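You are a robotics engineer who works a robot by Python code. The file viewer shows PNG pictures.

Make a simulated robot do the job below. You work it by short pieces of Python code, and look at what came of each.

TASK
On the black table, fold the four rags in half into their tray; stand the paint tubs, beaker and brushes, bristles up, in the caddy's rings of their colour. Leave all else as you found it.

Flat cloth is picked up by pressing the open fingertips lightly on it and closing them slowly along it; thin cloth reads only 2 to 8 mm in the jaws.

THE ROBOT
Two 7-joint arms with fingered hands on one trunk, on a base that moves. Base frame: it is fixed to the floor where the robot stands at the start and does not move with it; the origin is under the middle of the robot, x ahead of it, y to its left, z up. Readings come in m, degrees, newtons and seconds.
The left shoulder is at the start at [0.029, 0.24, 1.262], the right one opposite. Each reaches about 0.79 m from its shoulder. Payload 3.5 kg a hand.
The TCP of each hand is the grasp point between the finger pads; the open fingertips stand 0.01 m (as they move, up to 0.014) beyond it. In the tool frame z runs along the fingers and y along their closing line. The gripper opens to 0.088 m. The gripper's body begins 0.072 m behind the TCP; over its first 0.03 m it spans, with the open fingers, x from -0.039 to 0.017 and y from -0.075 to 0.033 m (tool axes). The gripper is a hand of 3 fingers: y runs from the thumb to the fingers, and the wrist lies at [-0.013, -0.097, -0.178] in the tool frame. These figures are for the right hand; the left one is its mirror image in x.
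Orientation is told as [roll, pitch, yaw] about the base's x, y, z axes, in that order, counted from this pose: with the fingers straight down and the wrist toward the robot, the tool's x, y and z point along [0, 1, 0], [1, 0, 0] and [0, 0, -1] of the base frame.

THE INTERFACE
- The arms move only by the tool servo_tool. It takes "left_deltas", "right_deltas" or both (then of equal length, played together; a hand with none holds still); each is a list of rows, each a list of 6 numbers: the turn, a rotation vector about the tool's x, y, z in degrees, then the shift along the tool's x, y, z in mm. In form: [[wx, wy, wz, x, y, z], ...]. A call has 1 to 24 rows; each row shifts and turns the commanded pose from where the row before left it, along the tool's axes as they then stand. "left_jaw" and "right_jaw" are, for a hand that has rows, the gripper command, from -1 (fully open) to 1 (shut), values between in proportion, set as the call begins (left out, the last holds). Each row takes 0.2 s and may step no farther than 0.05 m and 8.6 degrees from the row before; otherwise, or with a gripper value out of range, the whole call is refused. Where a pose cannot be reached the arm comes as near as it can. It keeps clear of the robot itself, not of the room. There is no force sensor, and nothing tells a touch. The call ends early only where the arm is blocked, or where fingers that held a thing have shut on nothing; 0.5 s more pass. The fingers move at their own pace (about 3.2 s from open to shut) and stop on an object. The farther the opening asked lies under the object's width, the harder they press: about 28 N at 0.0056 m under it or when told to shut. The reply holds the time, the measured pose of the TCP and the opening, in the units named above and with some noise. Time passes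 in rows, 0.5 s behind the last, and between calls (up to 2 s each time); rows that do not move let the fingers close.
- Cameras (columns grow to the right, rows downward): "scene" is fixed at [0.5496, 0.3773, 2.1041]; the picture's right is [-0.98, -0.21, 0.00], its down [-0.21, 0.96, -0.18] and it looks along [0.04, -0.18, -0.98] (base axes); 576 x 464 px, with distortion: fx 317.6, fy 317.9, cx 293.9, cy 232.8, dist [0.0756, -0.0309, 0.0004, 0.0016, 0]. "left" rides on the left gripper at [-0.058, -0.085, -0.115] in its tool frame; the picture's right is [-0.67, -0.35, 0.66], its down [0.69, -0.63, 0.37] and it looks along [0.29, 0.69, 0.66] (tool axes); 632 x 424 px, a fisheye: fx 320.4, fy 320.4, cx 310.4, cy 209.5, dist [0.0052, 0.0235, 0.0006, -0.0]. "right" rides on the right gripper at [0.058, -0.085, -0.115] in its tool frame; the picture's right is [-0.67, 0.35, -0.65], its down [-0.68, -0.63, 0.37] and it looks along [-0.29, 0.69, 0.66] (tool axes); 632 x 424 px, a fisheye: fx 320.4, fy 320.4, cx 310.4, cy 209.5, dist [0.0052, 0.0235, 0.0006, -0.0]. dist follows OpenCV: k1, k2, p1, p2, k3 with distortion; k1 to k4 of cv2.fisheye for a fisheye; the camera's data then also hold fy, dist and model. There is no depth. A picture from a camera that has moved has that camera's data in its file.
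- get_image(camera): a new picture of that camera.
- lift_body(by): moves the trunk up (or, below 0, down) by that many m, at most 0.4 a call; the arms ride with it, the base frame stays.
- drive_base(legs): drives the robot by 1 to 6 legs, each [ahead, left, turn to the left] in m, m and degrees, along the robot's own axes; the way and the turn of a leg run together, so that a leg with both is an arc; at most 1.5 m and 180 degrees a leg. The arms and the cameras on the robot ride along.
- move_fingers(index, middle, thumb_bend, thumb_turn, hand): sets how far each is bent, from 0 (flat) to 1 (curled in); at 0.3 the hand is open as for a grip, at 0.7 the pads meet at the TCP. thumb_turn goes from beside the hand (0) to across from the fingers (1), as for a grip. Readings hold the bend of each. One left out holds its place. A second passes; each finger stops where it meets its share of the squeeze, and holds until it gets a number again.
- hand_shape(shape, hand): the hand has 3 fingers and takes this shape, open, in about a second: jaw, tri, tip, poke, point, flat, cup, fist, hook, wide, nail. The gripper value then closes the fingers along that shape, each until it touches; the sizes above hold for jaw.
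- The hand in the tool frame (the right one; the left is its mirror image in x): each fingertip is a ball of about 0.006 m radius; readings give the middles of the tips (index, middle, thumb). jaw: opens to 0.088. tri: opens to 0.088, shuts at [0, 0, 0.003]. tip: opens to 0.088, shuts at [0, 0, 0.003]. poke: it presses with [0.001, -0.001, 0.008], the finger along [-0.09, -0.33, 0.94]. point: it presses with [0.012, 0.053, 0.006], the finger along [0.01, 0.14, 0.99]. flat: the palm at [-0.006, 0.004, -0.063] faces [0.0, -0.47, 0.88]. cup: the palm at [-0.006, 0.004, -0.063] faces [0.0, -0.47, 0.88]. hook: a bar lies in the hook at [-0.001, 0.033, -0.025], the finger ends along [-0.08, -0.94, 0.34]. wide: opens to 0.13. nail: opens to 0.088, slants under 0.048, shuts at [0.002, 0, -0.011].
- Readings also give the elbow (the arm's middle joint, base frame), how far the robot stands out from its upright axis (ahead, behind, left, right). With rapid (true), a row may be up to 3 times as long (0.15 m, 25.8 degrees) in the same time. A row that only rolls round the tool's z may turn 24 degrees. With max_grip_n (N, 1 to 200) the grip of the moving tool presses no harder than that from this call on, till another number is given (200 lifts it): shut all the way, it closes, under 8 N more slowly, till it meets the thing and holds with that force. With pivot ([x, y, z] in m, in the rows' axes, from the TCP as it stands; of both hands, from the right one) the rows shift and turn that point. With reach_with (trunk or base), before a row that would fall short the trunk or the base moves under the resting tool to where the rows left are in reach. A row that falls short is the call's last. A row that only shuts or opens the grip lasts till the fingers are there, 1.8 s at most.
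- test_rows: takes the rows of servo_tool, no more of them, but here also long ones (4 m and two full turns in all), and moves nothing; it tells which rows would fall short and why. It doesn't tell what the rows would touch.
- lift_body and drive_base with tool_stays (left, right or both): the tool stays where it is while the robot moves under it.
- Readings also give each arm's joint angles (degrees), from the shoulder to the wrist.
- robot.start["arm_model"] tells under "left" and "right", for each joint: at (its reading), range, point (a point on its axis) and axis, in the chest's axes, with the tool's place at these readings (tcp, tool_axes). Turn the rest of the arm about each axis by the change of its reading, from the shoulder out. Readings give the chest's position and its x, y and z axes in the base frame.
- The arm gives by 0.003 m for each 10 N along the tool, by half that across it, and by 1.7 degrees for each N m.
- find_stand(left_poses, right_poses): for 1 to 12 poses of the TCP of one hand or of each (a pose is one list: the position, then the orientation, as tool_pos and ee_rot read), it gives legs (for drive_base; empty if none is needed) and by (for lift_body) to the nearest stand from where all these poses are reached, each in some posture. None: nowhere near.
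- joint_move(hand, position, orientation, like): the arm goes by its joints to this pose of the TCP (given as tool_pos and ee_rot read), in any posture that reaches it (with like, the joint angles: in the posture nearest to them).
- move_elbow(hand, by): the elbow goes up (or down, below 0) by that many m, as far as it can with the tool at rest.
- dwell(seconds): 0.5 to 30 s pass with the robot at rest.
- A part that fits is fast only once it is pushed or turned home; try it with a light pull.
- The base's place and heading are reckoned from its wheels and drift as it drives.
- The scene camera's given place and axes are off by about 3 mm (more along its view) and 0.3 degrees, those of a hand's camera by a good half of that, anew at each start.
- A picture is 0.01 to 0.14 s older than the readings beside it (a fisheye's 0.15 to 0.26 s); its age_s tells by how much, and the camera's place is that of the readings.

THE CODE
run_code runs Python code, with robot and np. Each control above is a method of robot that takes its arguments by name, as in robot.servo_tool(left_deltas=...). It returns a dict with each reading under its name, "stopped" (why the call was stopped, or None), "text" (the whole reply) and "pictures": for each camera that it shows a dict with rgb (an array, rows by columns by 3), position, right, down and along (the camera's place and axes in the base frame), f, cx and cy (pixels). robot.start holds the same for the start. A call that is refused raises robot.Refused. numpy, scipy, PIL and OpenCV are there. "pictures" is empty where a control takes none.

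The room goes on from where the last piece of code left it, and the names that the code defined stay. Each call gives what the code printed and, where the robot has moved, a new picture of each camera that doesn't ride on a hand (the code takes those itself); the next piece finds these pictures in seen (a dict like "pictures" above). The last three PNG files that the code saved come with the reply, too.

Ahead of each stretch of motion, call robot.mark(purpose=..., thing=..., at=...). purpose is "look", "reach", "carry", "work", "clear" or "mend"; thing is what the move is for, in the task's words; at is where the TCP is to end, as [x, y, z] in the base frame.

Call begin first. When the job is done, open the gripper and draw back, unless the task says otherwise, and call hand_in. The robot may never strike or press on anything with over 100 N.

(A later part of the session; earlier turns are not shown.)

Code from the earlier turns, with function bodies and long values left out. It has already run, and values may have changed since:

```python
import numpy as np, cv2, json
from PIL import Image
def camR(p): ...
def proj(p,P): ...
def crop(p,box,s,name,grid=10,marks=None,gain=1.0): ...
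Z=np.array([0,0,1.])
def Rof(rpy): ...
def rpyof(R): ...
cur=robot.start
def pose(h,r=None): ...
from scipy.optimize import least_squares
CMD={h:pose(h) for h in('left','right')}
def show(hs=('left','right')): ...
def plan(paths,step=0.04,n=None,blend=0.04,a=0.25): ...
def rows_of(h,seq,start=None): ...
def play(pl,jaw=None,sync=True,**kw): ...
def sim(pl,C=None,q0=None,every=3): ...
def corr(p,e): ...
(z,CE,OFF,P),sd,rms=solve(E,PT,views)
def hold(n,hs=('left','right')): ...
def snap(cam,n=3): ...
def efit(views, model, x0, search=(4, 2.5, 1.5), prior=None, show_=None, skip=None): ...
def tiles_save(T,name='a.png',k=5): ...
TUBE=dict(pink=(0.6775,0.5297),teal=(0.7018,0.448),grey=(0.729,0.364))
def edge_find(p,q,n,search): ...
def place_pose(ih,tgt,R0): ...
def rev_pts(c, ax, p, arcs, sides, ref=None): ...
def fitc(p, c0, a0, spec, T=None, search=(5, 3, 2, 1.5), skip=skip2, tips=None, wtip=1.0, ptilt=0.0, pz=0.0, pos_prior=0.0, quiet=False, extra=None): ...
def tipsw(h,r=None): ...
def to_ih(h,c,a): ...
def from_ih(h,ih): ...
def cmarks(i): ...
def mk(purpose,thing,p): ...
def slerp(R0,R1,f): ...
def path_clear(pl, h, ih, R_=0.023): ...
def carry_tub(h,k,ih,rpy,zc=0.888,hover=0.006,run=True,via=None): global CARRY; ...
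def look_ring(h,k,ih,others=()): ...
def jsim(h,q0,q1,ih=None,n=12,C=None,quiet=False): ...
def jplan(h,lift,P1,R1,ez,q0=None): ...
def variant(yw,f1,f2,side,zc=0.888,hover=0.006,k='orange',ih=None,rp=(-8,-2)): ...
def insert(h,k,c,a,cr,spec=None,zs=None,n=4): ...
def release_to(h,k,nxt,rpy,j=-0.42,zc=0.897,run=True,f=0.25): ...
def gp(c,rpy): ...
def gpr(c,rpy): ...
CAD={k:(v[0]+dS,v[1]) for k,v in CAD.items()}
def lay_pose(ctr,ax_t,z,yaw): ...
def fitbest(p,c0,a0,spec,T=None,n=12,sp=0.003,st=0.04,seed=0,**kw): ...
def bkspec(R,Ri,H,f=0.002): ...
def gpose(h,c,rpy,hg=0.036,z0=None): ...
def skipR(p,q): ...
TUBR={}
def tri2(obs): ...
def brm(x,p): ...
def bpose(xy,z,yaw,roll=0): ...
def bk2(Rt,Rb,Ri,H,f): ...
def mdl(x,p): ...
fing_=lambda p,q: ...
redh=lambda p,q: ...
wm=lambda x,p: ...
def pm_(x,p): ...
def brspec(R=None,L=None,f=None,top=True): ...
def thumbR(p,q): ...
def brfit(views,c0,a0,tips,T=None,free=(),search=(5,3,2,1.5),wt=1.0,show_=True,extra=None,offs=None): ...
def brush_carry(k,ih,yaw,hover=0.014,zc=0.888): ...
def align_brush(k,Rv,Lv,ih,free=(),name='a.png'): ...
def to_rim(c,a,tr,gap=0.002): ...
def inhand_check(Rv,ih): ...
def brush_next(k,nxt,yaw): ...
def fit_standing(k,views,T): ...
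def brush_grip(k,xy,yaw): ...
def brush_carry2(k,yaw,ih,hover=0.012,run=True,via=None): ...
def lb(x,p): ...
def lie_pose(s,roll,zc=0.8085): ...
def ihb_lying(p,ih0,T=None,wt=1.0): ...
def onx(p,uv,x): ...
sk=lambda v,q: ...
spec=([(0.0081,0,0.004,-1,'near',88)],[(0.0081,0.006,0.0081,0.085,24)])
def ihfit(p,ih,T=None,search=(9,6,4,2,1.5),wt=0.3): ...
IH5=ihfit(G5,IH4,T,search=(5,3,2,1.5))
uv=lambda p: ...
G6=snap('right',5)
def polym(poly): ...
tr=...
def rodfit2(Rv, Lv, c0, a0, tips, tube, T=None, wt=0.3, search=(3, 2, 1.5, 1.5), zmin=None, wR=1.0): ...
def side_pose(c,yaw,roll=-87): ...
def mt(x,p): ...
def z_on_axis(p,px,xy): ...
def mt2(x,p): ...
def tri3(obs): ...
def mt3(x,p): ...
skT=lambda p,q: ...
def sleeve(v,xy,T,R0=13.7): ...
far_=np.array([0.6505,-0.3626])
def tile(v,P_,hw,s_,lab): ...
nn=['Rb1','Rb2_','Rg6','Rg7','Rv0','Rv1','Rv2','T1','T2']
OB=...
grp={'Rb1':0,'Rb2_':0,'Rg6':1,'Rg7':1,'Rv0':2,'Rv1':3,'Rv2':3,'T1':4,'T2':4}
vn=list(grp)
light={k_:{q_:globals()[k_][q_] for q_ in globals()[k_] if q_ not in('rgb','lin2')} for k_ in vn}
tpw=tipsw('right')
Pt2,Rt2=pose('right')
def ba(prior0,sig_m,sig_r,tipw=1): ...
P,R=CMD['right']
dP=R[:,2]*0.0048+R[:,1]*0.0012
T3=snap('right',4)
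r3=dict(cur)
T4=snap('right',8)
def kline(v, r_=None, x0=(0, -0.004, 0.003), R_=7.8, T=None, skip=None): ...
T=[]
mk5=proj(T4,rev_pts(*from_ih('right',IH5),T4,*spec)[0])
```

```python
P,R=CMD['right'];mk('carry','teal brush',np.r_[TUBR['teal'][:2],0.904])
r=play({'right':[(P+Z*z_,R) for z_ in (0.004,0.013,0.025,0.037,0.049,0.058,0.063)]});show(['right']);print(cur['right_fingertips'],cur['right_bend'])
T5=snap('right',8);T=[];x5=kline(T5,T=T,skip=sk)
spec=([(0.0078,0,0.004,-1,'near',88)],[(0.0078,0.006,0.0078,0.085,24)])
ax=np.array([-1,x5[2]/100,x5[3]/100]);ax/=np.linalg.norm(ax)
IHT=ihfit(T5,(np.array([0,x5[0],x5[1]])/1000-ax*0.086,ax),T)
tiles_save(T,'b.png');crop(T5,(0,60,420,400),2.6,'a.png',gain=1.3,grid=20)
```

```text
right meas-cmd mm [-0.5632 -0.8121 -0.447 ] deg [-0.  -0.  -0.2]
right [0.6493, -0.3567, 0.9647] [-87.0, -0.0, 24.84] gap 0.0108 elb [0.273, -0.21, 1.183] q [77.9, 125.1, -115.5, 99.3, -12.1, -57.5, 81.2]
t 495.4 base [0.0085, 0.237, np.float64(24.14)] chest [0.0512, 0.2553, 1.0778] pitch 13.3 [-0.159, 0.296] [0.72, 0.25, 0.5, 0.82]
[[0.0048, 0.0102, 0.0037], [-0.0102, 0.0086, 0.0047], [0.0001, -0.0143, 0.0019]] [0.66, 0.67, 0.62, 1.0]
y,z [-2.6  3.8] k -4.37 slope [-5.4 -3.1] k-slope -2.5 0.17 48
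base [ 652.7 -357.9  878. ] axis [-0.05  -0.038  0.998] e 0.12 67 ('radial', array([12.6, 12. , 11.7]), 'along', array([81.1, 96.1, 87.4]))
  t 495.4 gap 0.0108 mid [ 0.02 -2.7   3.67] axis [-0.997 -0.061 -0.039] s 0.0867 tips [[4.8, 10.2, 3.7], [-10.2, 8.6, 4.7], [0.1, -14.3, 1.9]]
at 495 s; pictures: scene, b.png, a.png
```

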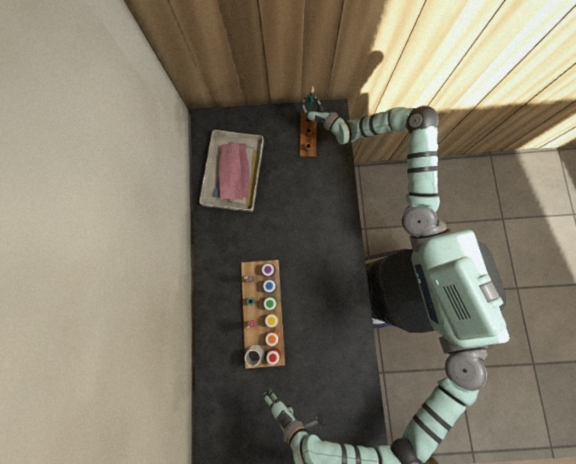

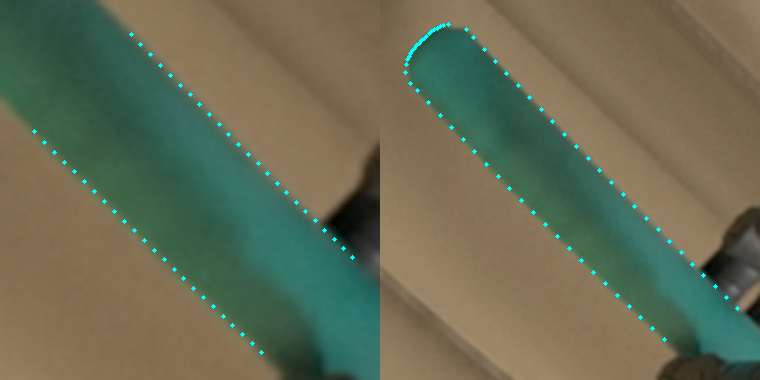

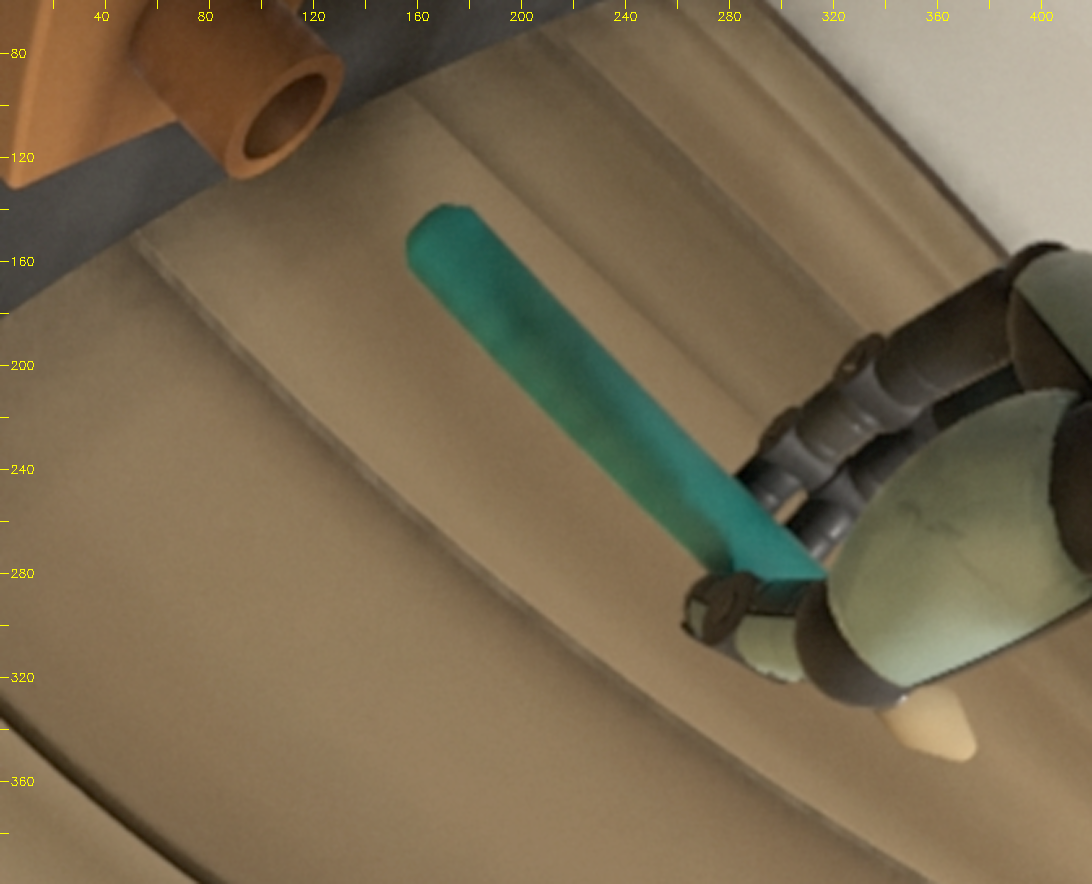

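```python
P,R=CMD['right']
pl=plan({'right':[(np.array([0.655,-0.06,0.966]),Rof([-87,0,48])),(np.array([0.668,0.225,0.968]),Rof([-87,0,78]))]},n=23,blend=0.08,a=0.28)
rw=np.array(rows_of('right',pl['right']));print(np.linalg.norm(rw[:,:3],axis=1).max(),np.linalg.norm(rw[:,3:],axis=1).max())
tx=robot.test_rows(right_deltas=rw.tolist())['text'];print(tx[:40])
if tx.startswith('every'):
    mk('carry','teal brush',np.r_[TUBR['teal'][:2],0.904]);r=play(pl);show(['right'])
    T6=snap('right',8);T=[]
    if not r['stopped']: x6=kline(T6,T=T,skip=sk);IHT6=ihfit(T6,IHT,T)
    crop(T6,(0,0,632,424),2,'a.png',gain=1.3,grid=20)
```

```text
3.3245565117771725 31.619949794394046
every row is in reach
right fingertips a
right meas-cmd mm [ 0.3 -0.9  0.4] deg [-0.  0.  0.]
right [0.6683, 0.2241, 0.9684] [-87.0, 0.0, 78.04] gap 0.0089 elb [0.457, -0.089, 1.128] q [93.3, 81.9, -100.1, 129.9, 6.2, -82.4, 53.7]
t 500.9 base [0.0085, 0.237, np.float64(24.14)] chest [0.0519, 0.2566, 1.0774] pitch 13.4 [-0.159, 0.296] [0.72, 0.25, 0.5, 0.56]
y,z [-6.2  1.3] k -5.73 slope [-10.7  -7.8] k-slope -3.9 0.14 48
base [670.8 225.7 881.9] axis [ 0.005 -0.075  0.997] e 0.14 66 ('radial', array([14. , 12.8, 11.1]), 'along', array([80.8, 94.5, 86.2]))
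  t 500.9 gap 0.0089 mid [ 0.18 -4.16  3.91] axis [-0.997 -0.072 -0.031] s 0.0864 tips [[4.8, 10.2, 3.7], [-8.9, 7.9, 5.0], [1.2, -15.2, 3.1]]
at 501 s; pictures: scene, a.png
```

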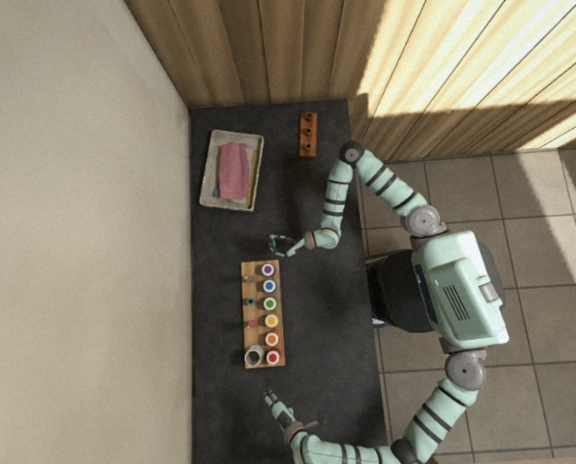

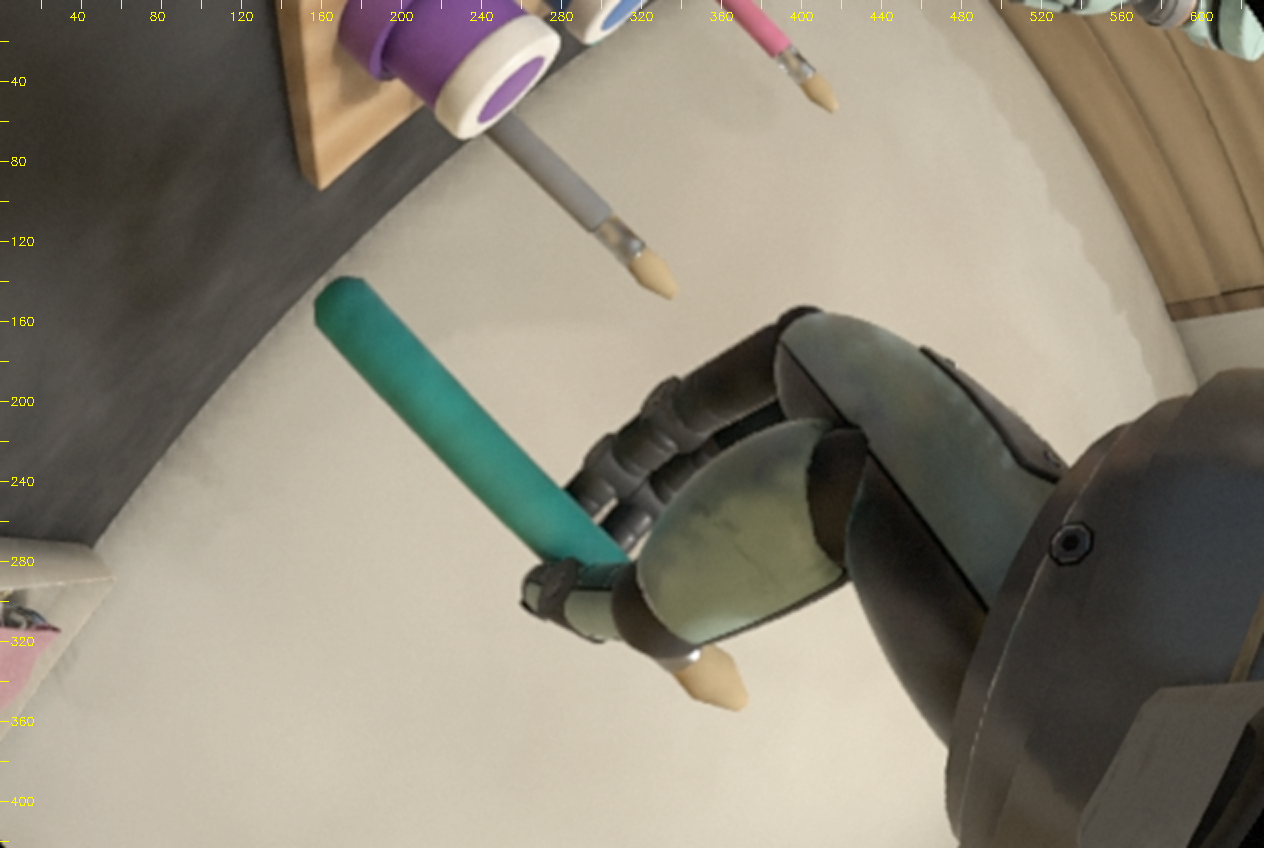

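```python
IHT=IHT6;CARRY='teal';tgt=TUBR['teal'][:2]+np.array([0.0012,-0.0015])
Pp,Rp=place_pose(IHT,np.r_[tgt,0.851+0.010],Rof([-87,0,91]));print(Pp,rpyof(Rp))
pl=plan({'right':[(np.array([0.678,0.385,0.968]),slerp(CMD['right'][1],Rp,0.85)),(np.r_[Pp[:2]+[-0.004,-0.010],0.962],Rp),(Pp,Rp)]},n=15,blend=0.02,a=0.32)
ends=np.array([p+R_@IHT[0] for p,R_ in pl['right']]);print(ends[4:].round(3));pc_=path_clear(pl,'right',IHT,0.008);print(pc_)
tips_=np.array(cur['right_fingertips']);hp=np.vstack([tips_,[[0,0.04,-0.025],[0,0.05,-0.05],[0,-0.035,-0.03]]])
mg=min(np.linalg.norm((p+hp@R_.T)[:,:2]-xy,axis=1).min() for p,R_ in pl['right'] for xy in (tr[:2],TUBR['pink'][:2]));print('hand to standing brushes',mg)
tx=robot.test_rows(right_deltas=rows_of('right',pl['right']))['text'];print(tx[:40])
if pc_>0.008 and mg>0.025 and tx.startswith('every'):
    mk('carry','teal brush',Pp-Z*0.043);r=play(pl);show(['right']);print(cur['right_fingertips'])
    T7=snap('right',10);L12=snap('left',16);c,a=from_ih('right',IHT)
    crop(T7,(0,0,400,380),3,'a.png',gain=1.3,grid=20,marks=proj(T7,np.vstack([rev_pts(c,a,T7,*spec)[0],rev_pts(np.r_[tgt,0.8147],Z,T7,*CAD['teal'][1])[0]])))
    crop(L12,(340,0,460,130),7,'b.png',gain=1.4,grid=10)
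```

```text
[0.7073 0.456  0.9474] [-88.1979   4.1252  90.9569]
[[0.675 0.294 0.881]
 [0.677 0.314 0.881]
 [0.678 0.335 0.881]
 [0.68  0.355 0.882]
 [0.682 0.376 0.881]
 [0.688 0.395 0.88 ]
 [0.696 0.415 0.878]
 [0.703 0.432 0.877]
 [0.708 0.443 0.873]
 [0.71  0.449 0.865]
 [0.711 0.452 0.861]]
0.01
hand to standing brushes 0.03770813573326435
every row is in reach
right fingertips a
right meas-cmd mm [ 0.1409 -0.9237  0.708 ] deg [-0.2 -0.1 -0. ]
right [0.7074, 0.4551, 0.9481] [-88.3, 4.3, 90.94] gap 0.0096 elb [0.502, 0.096, 1.101] q [100.5, 45.2, -99.7, 92.4, 7.4, -64.9, 44.7]
t 504.5 base [0.0085, 0.237, np.float64(24.14)] chest [0.0523, 0.2576, 1.0774] pitch 13.4 [-0.159, 0.296] [0.74, 0.25, 0.5, 0.4]
[[0.0048, 0.0102, 0.0037], [-0.0092, 0.0082, 0.0026], [-0.0006, -0.0154, 0.0029]]
at 505 s; pictures: scene, a.png, b.png
```

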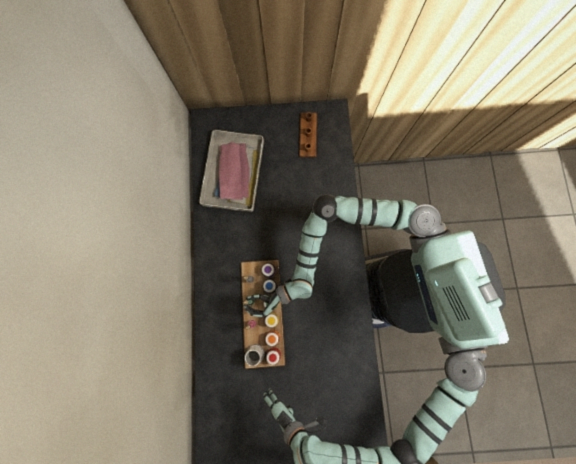

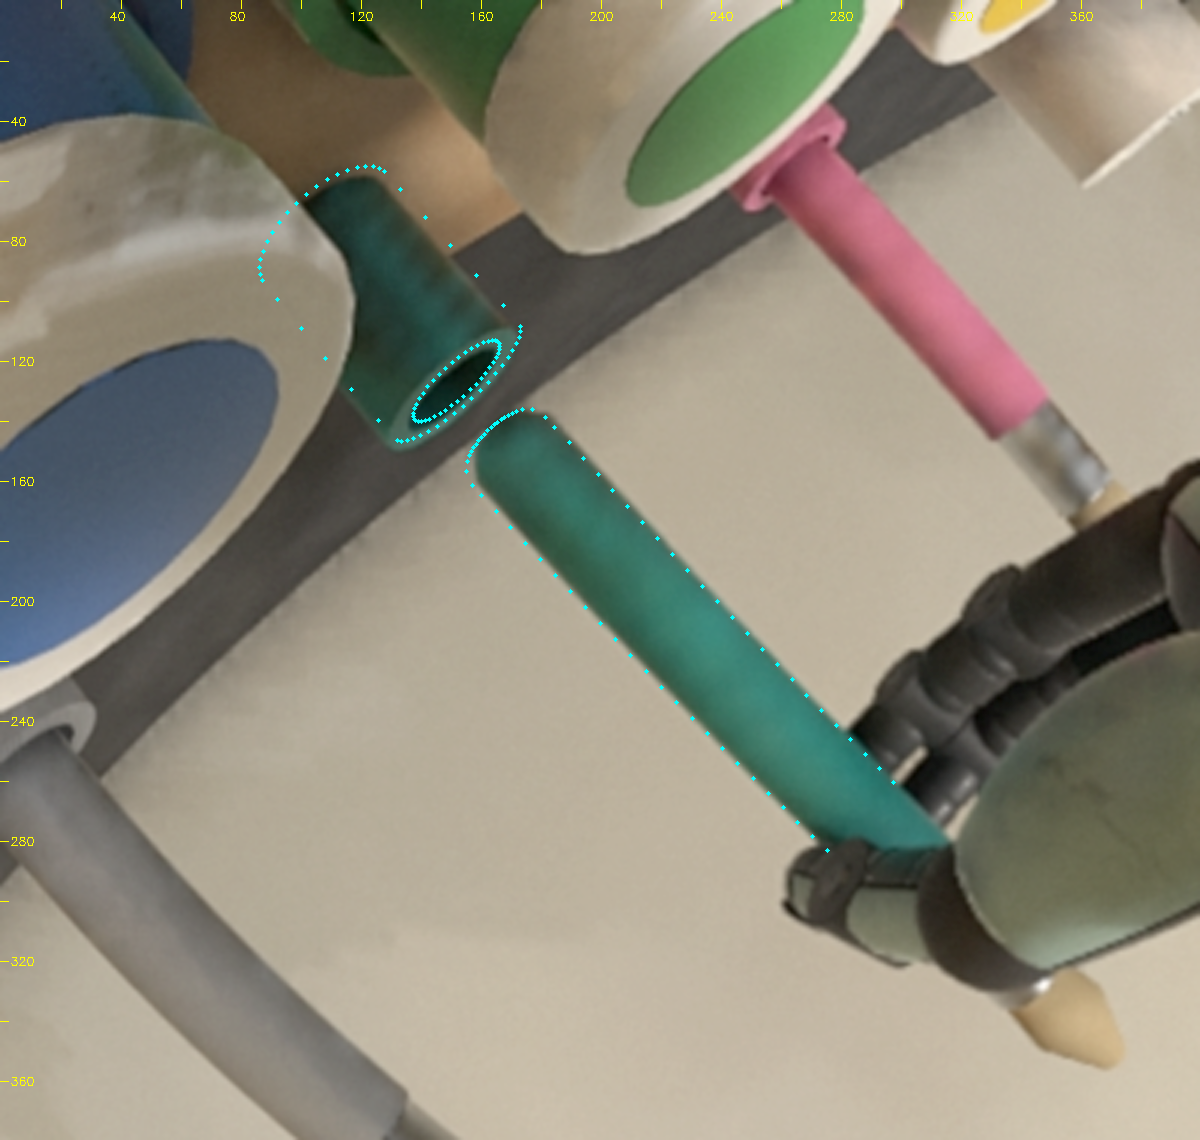

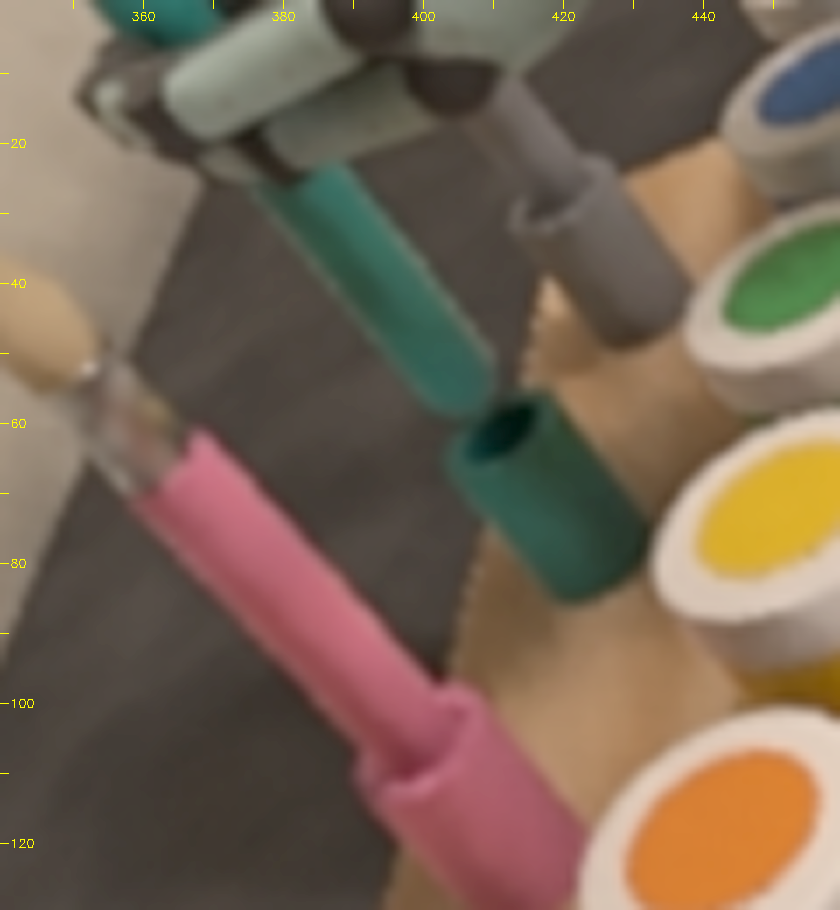

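```python
T=[];z0=0.8147;sp=CAD['teal'][1];tr_grey=tr.copy()
blue_m=polym([[0,30],[60,35],[85,50],[102,66],[117,85],[121,100],[118,122],[110,140],[0,240]])
tr,_=fitc(T7,np.r_[tgt+[0.001,-0.001],z0],Z,sp,search=(4,2.5,1.5,1.5),ptilt=10,pz=1,pos_prior=0.1,extra=blue_m,skip=None,T=T)
tl,_=fitc(L12,np.r_[TUBE['teal']+[-0.001,-0.002],z0],Z,sp,search=(3,2,1.5,1.5),ptilt=10,pz=3,skip=None,T=T,extra=lambda v,q:polym([[432,70],[470,50],[470,90],[432,90]])(v,q)|polym([[398,58],[408,50],[411,55],[405,61]])(v,q))
tiles_save(T,'b.png')
L3={k_:v_ for k_,v_ in L12.items() if k_!='lin2'};L3['position']=L12['position']+tr-tl;L3['rgb']=np.clip((L12['rgb'].astype(float)-15)*2.0,0,255).astype(np.uint8)
# leave out the part of the handle that the fingers hide in the left picture
_ef=edge_find
def edge_find(p,q,n,search):
    off,g_,ok=_ef(p,q,n,search)
    if p is L3: ok&=q[:,1]>28
    return off,g_,ok
T=[];c0_,a0_=from_ih('right',IHT);tp=tipsw('right')
c,a=rodfit2(T7,L3,c0_,a0_,tp,tr,T=T,wR=0.5)
rodfit2(T7,L3,c,a,tp,tr,wt=0.05,wR=0.5);rodfit2(T7,L3,c,a,tp,tr,wt=1,wR=0.5)
edge_find=_ef
Image.fromarray(np.hstack(T)).save('a.png')
q=proj(L12,T7['position']);print(q,T7['position']);crop(L12,(430,0,560,90),8,'c.png',gain=1.4,grid=10,marks=proj(L12,np.array([T7['position']])))
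```

```text
base [712.5 451.1 815.2] axis [-0.  0.  1.] e 0.12 75 
base [711.8 452.8 814.7] axis [0. 0. 1.] e 0.28 63 
end [710.6 451.  862.2] tilt% [-0.8 -1.1] dR [-0.31 -0.65] radial [14.9 14.  10.2] n [71, 35] mid [ 0.3 -5.1  2.4] s 0.0859 | tube-end [  1.9   0.1 -47. ]
end [710.9 451.2 862.1] tilt% [-1.8 -1.8] dR [-0.32 -0.58] radial [15.3 14.6  9.9] n [71, 33] mid [ 0.4 -5.5  1.8] s 0.0859 | tube-end [  1.6  -0.1 -47. ]
end [709.8 450.3 862.2] tilt% [2.9 1.6] dR [-0.28 -0.78] radial [13.4 12.4 12.1] n [72, 34] mid [ 0.2 -3.4  4.8] s 0.0859 | tube-end [  2.8   0.8 -47. ]
[491.7394 -30.1147] [0.5891 0.3611 0.8982]
at 505 s; pictures: b.png, a.png, c.png
```

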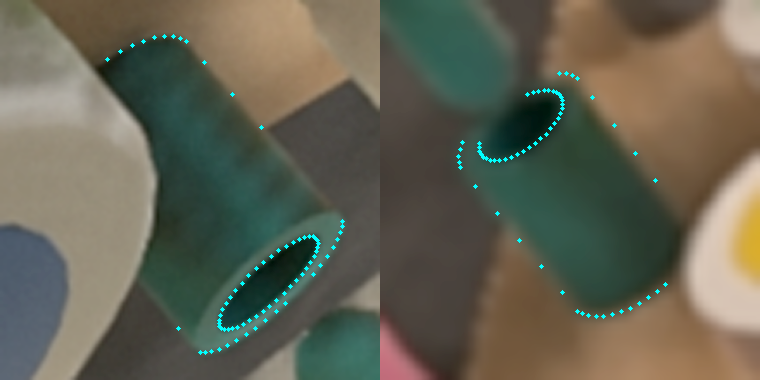

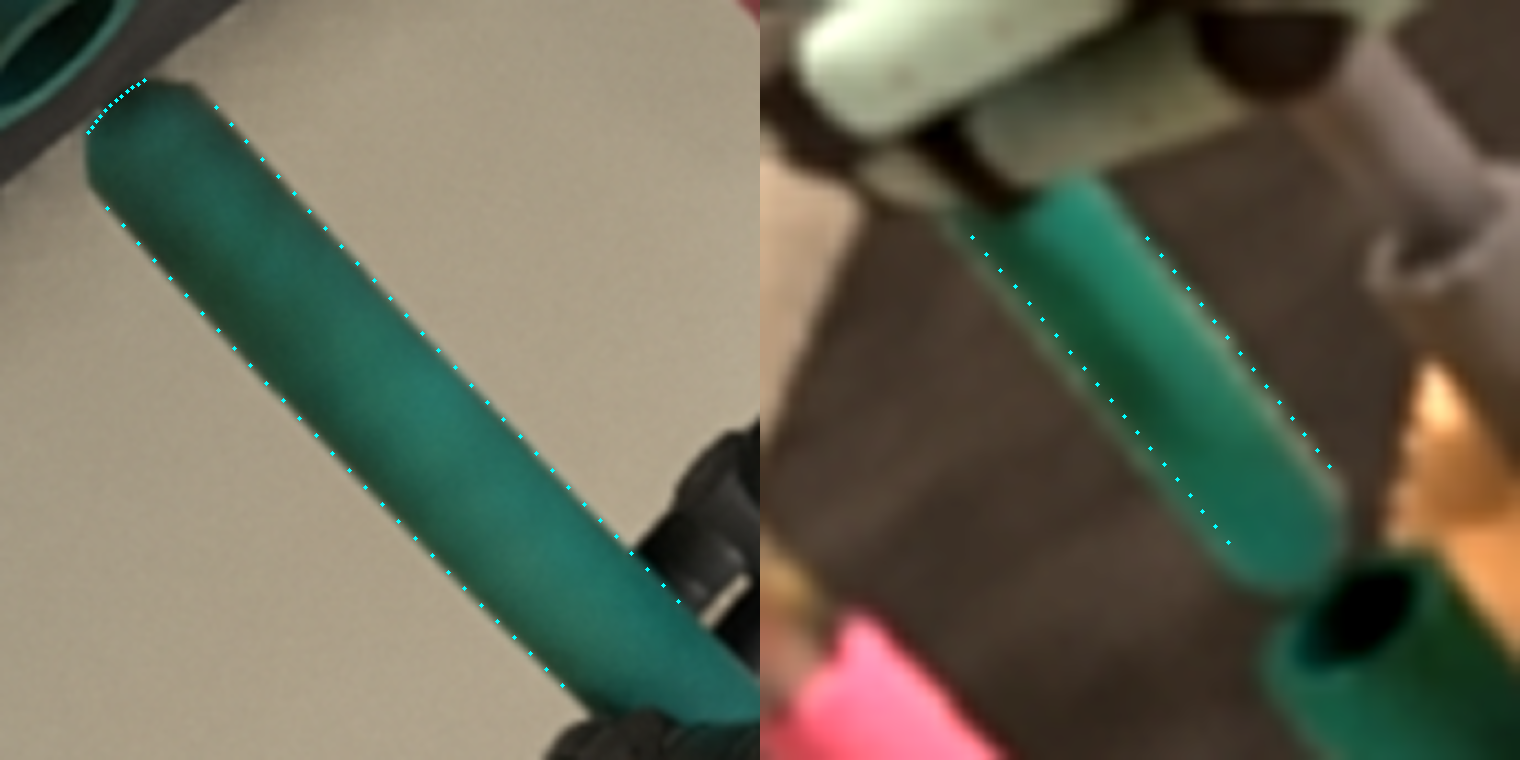

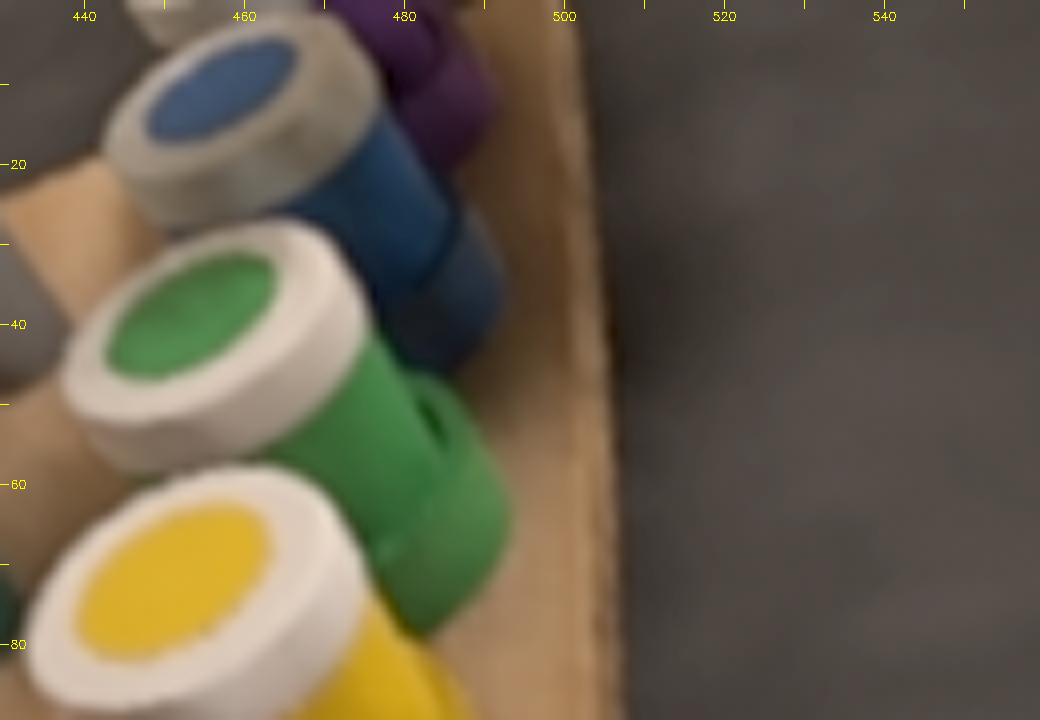

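```python
IHT=to_ih('right',c+np.array([0.0005,0.0003,0]),a);p0,R0=CMD['right']
dP=np.array([0.0013,-0.0001,0.840-c[2]]);print(dP)
mk('carry','teal brush',p0+dP-Z*0.022)
r=play({'right':[(p0+dP*np.array([f,f,fz]),R0) for f,fz in ((0.5,0.09),(0.9,0.28),(1,0.55),(1,0.82),(1,1))]});show(['right']);print(cur['right_fingertips'])
T8=snap('right',8);L13=snap('left',10);c,a=from_ih('right',IHT)
im1=crop(T8,(40,60,400,400),2.5,None,gain=1.3,grid=20,marks=proj(T8,rev_pts(c,a,T8,*spec)[0]))
im2=crop(L13,(360,10,450,95),10,None,gain=1.6,grid=10)
Image.fromarray(np.hstack([im1,im2])).save('a.png')
```

```text
[ 0.0013 -0.0001 -0.0222]
right meas-cmd mm [ 0.3409 -0.9237  0.465 ] deg [-0.2 -0.1 -0. ]
right [0.7089, 0.455, 0.9257] [-88.3, 4.3, 90.94] gap 0.0108 elb [0.502, 0.1, 1.084] q [97.6, 43.7, -99.5, 90.3, 4.4, -64.9, 46.0]
t 505.8 base [0.0085, 0.237, np.float64(24.14)] chest [0.0523, 0.2576, 1.0774] pitch 13.4 [-0.159, 0.296] [0.74, 0.25, 0.5, 0.4]
[[0.0048, 0.0102, 0.0037], [-0.0096, 0.0076, 0.0029], [0.0001, -0.0154, 0.0032]]
at 506 s; pictures: scene, a.png
```

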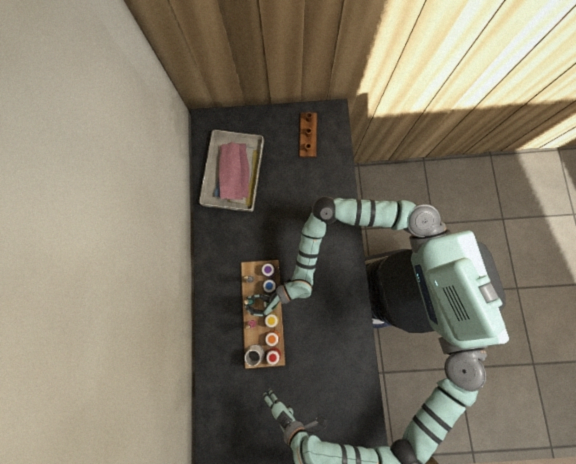

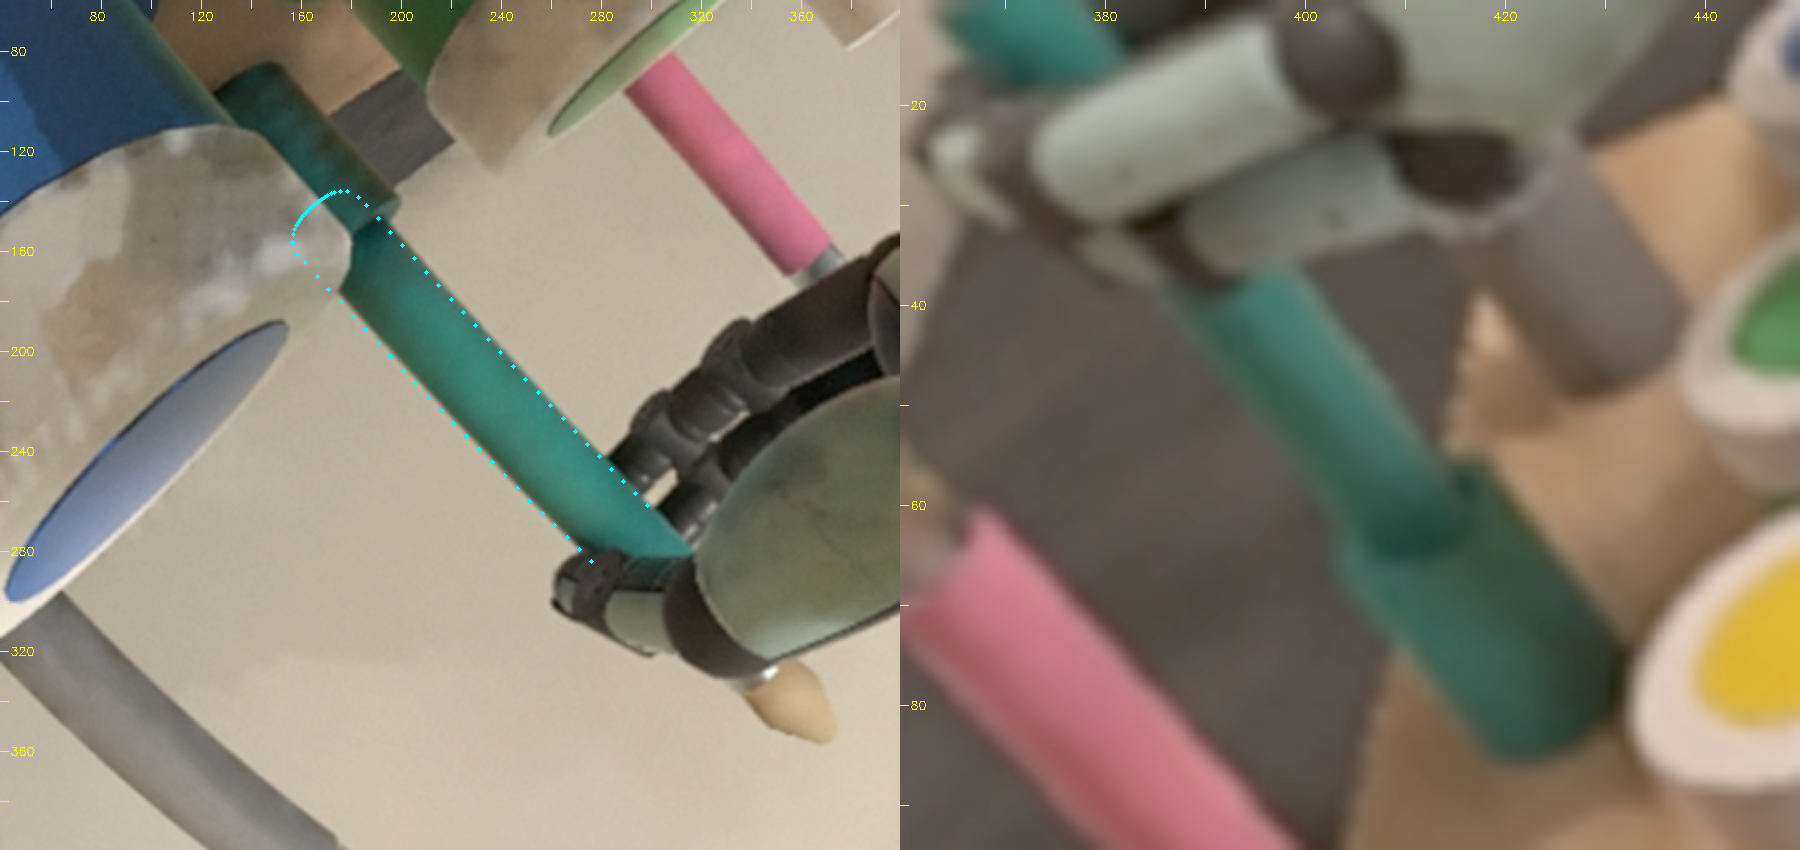

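```python
p0,R0=CMD['right'];dP=np.array([0,0,-0.0222])
mk('carry','teal brush',p0+dP)
r=play({'right':[(p0+dP*f,R0) for f in (0.14,0.4,0.68,0.9,1)]});show(['right']);print(cur['right_fingertips'])
T9=snap('right',4);L14=snap('left',6);c,a=from_ih('right',IHT);print(c)
ok_=(not r['stopped']) and abs(pose('right')[0][2]-CMD['right'][0][2])<0.0016 and cur['right_finger_gap']>0.006
ims=[crop(T9,(40,60,400,400),2.5,None,gain=1.3,grid=20,marks=proj(T9,rev_pts(c,a,T9,*spec)[0])),crop(L14,(340,0,540,170),5,None,gain=1.6,grid=10)]
Image.fromarray(np.hstack(ims)).save('a.png')
if ok_:
    mk('clear','teal brush',CMD['right'][0]+np.array([-0.06,0,0.05]));play(hold(1,('right',)),jaw=0.2);show(['right'])
    T10=snap('right',4);L15=snap('left',6)
    Image.fromarray(np.hstack([crop(T10,(40,60,400,400),2.5,None,gain=1.3,grid=20),crop(L15,(340,0,540,170),5,None,gain=1.6,grid=10)])).save('b.png')
```

```text
right meas-cmd mm [ 0.7409 -1.4237  0.665 ] deg [-0.2 -0.1 -0. ]
right [0.7093, 0.4545, 0.9037] [-88.3, 4.3, 90.94] gap 0.0108 elb [0.501, 0.102, 1.068] q [94.8, 42.3, -99.3, 88.2, 1.4, -64.9, 47.3]
t 507.1 base [0.0085, 0.237, np.float64(24.14)] chest [0.0523, 0.2576, 1.0774] pitch 13.4 [-0.159, 0.296] [0.74, 0.25, 0.5, 0.4]
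[[0.0048, 0.0102, 0.0037], [-0.0096, 0.0076, 0.0029], [0.0001, -0.0154, 0.0032]]
[0.713  0.4507 0.8178]
right meas-cmd mm [ 0.7409 -1.3237  0.165 ] deg [-0.2 -0.1 -0. ]
right [0.7093, 0.4546, 0.9032] [-88.3, 4.3, 90.94] gap 0.033 elb [0.501, 0.102, 1.067] q [94.8, 42.2, -99.3, 88.1, 1.3, -64.9, 47.4]
t 508.4 base [0.0085, 0.237, np.float64(24.14)] chest [0.0522, 0.2576, 1.0774] pitch 13.4 [-0.159, 0.296] [0.74, 0.25, 0.5, 0.4]
at 509 s; pictures: scene, a.png, b.png
```

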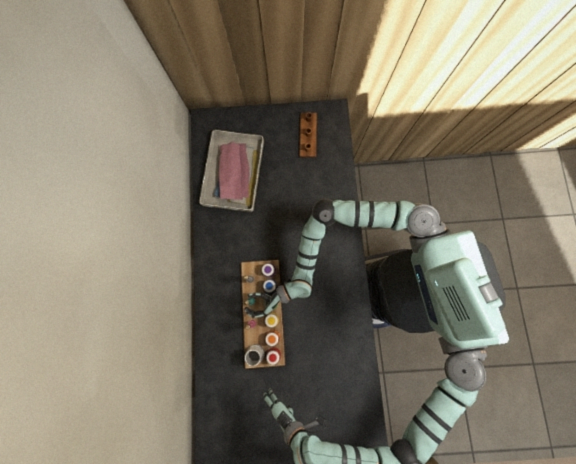

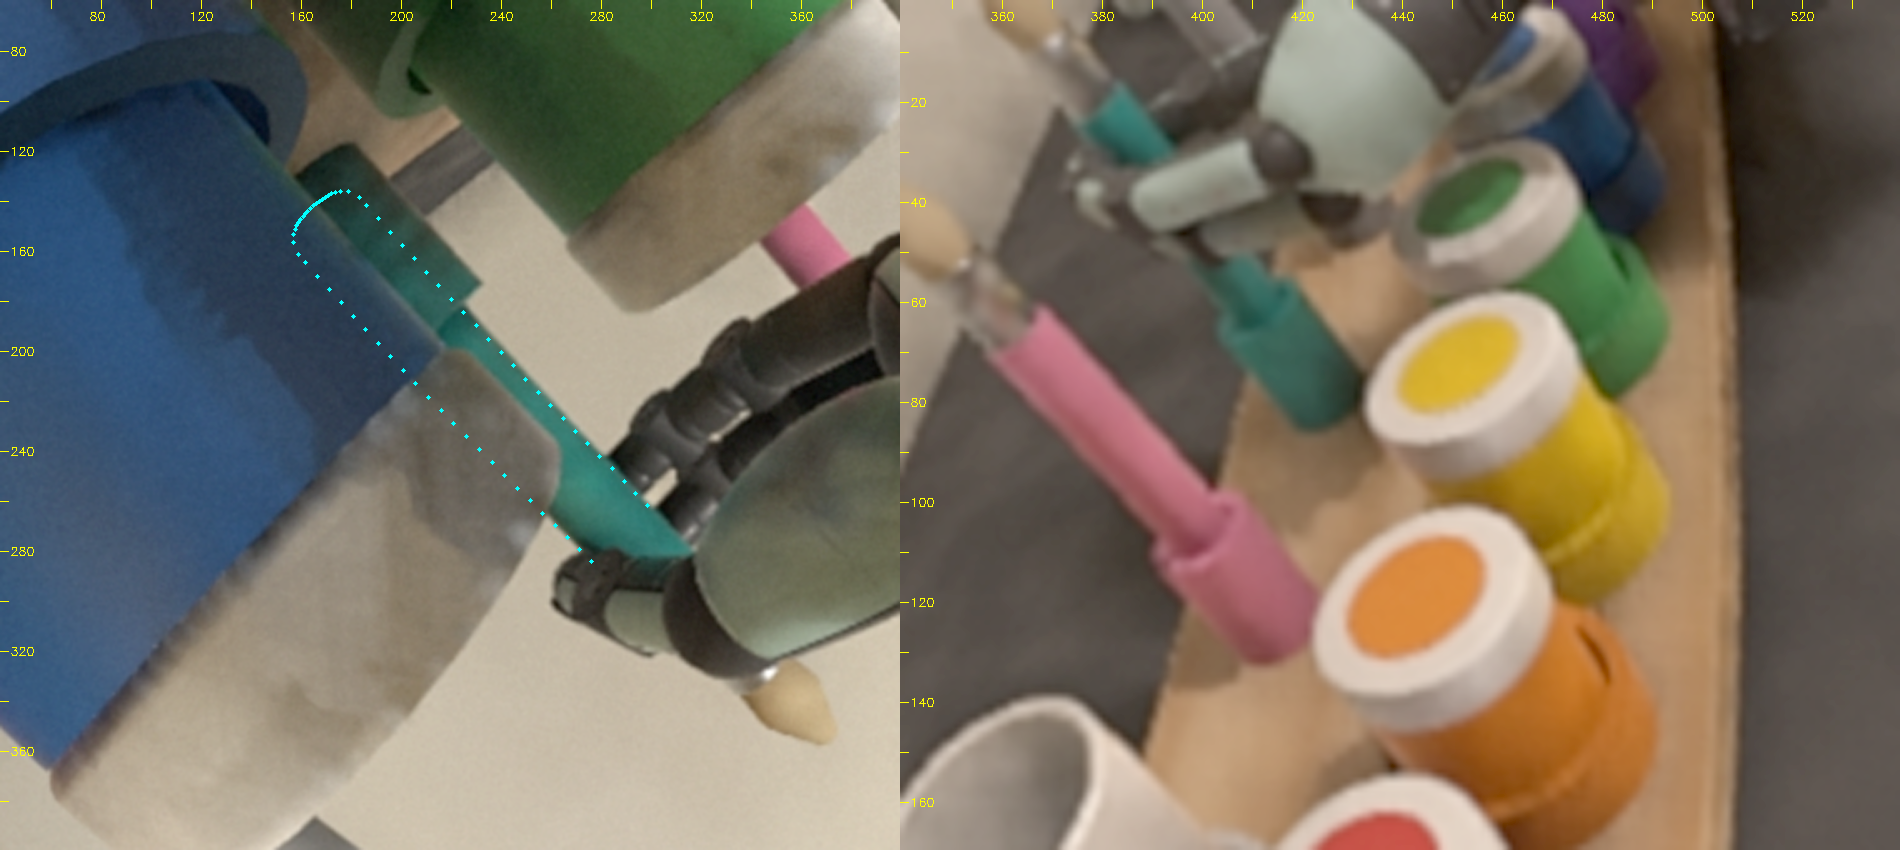

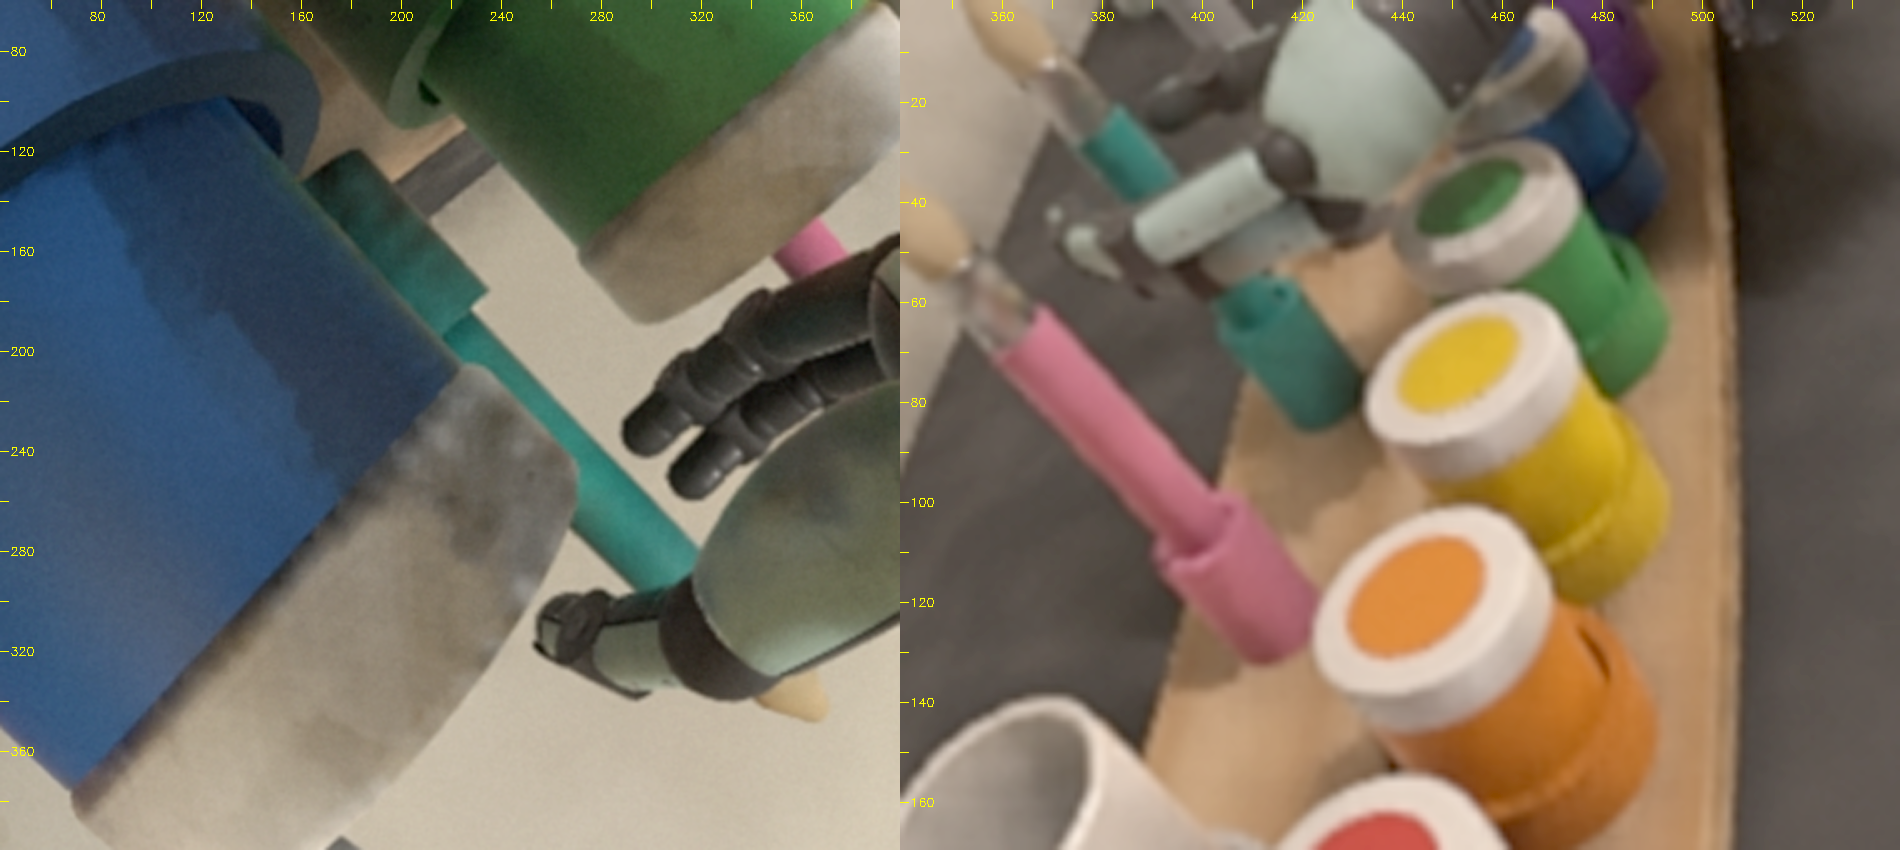

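```python
P,R=CMD['right'];zt=R[:,2];park=np.array([0.565,0.30,1.0])
pl=plan({'right':[(P-zt*0.026+Z*0.014,R),(P-zt*0.075+Z*0.055,R),(park,Rof([-75,0,72]))]},step=0.04,blend=0.025,a=0.3);print(len(pl['right']));o=sim(pl,every=2)
tx=robot.test_rows(right_deltas=rows_of('right',pl['right']))['text'];print(tx[:40])
if tx.startswith('every'):
    mk('clear','teal brush',park);play(pl,jaw=-1);show()
    SF=snap('scene',10);LF=snap('left',10);RF=snap('right',6)
    crop(SF,(180,90,400,400),3.6,'s.png',gain=1.3,grid=0)
    crop(LF,(290,0,560,300),3.6,'a.png',gain=1.3,grid=0)
    crop(RF,(0,0,632,424),2,'b.png',gain=1.3,grid=0)
```

```text
9
right 0 tcp [0.698 0.456 0.909] elb [0.505 0.104 1.068] v -0.047 q [ 95.  43. -99.  91.   3. -67.  47.] err 0.0000
right 2 tcp [0.647 0.455 0.949] elb [0.506 0.095 1.088] v -0.056 q [ 97.  46. -95. 104.  13. -79.  44.] err 0.0000
right 4 tcp [0.611 0.403 0.974] elb [0.507 0.061 1.094] v -0.088 q [ 96.  52. -89. 120.  26. -96.  47.] err 0.0000
right 6 tcp [0.581 0.335 0.991] elb [0.503 0.022 1.094] v -0.124 q [  92.   59.  -81.  134.   43. -114.   55.] err 0.0001
right 8 tcp [0.565 0.3   1.   ] elb [0.499 0.004 1.095] v -0.141 q [  91.   62.  -76.  140.   53. -124.   62.] err 0.0000
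every row is in reach
right fingertips a
right meas-cmd mm [ 0.3 -1.7  0.4] deg [-0.  -0.1  0. ]
left [0.5291, 0.7309, 0.9598] [0.1, -10.0, -25.96] gap 0.0739 elb [0.138, 0.767, 1.059] q [78.4, 61.4, -43.8, 71.9, 120.6, -72.2, -8.8]
right [0.5653, 0.2983, 1.0004] [-75.1, 0.0, 72.04] gap 0.0868 elb [0.497, 0.001, 1.104] q [93.1, 62.8, -78.2, 140.2, 54.1, -124.4, 63.3]
t 511.3 base [0.0085, 0.237, np.float64(24.14)] chest [0.0523, 0.2572, 1.0762] pitch 13.5 [-0.159, 0.296] [0.72, 0.25, 0.5, 0.48]
at 511 s; pictures: scene, s.png, a.png, b.png
```

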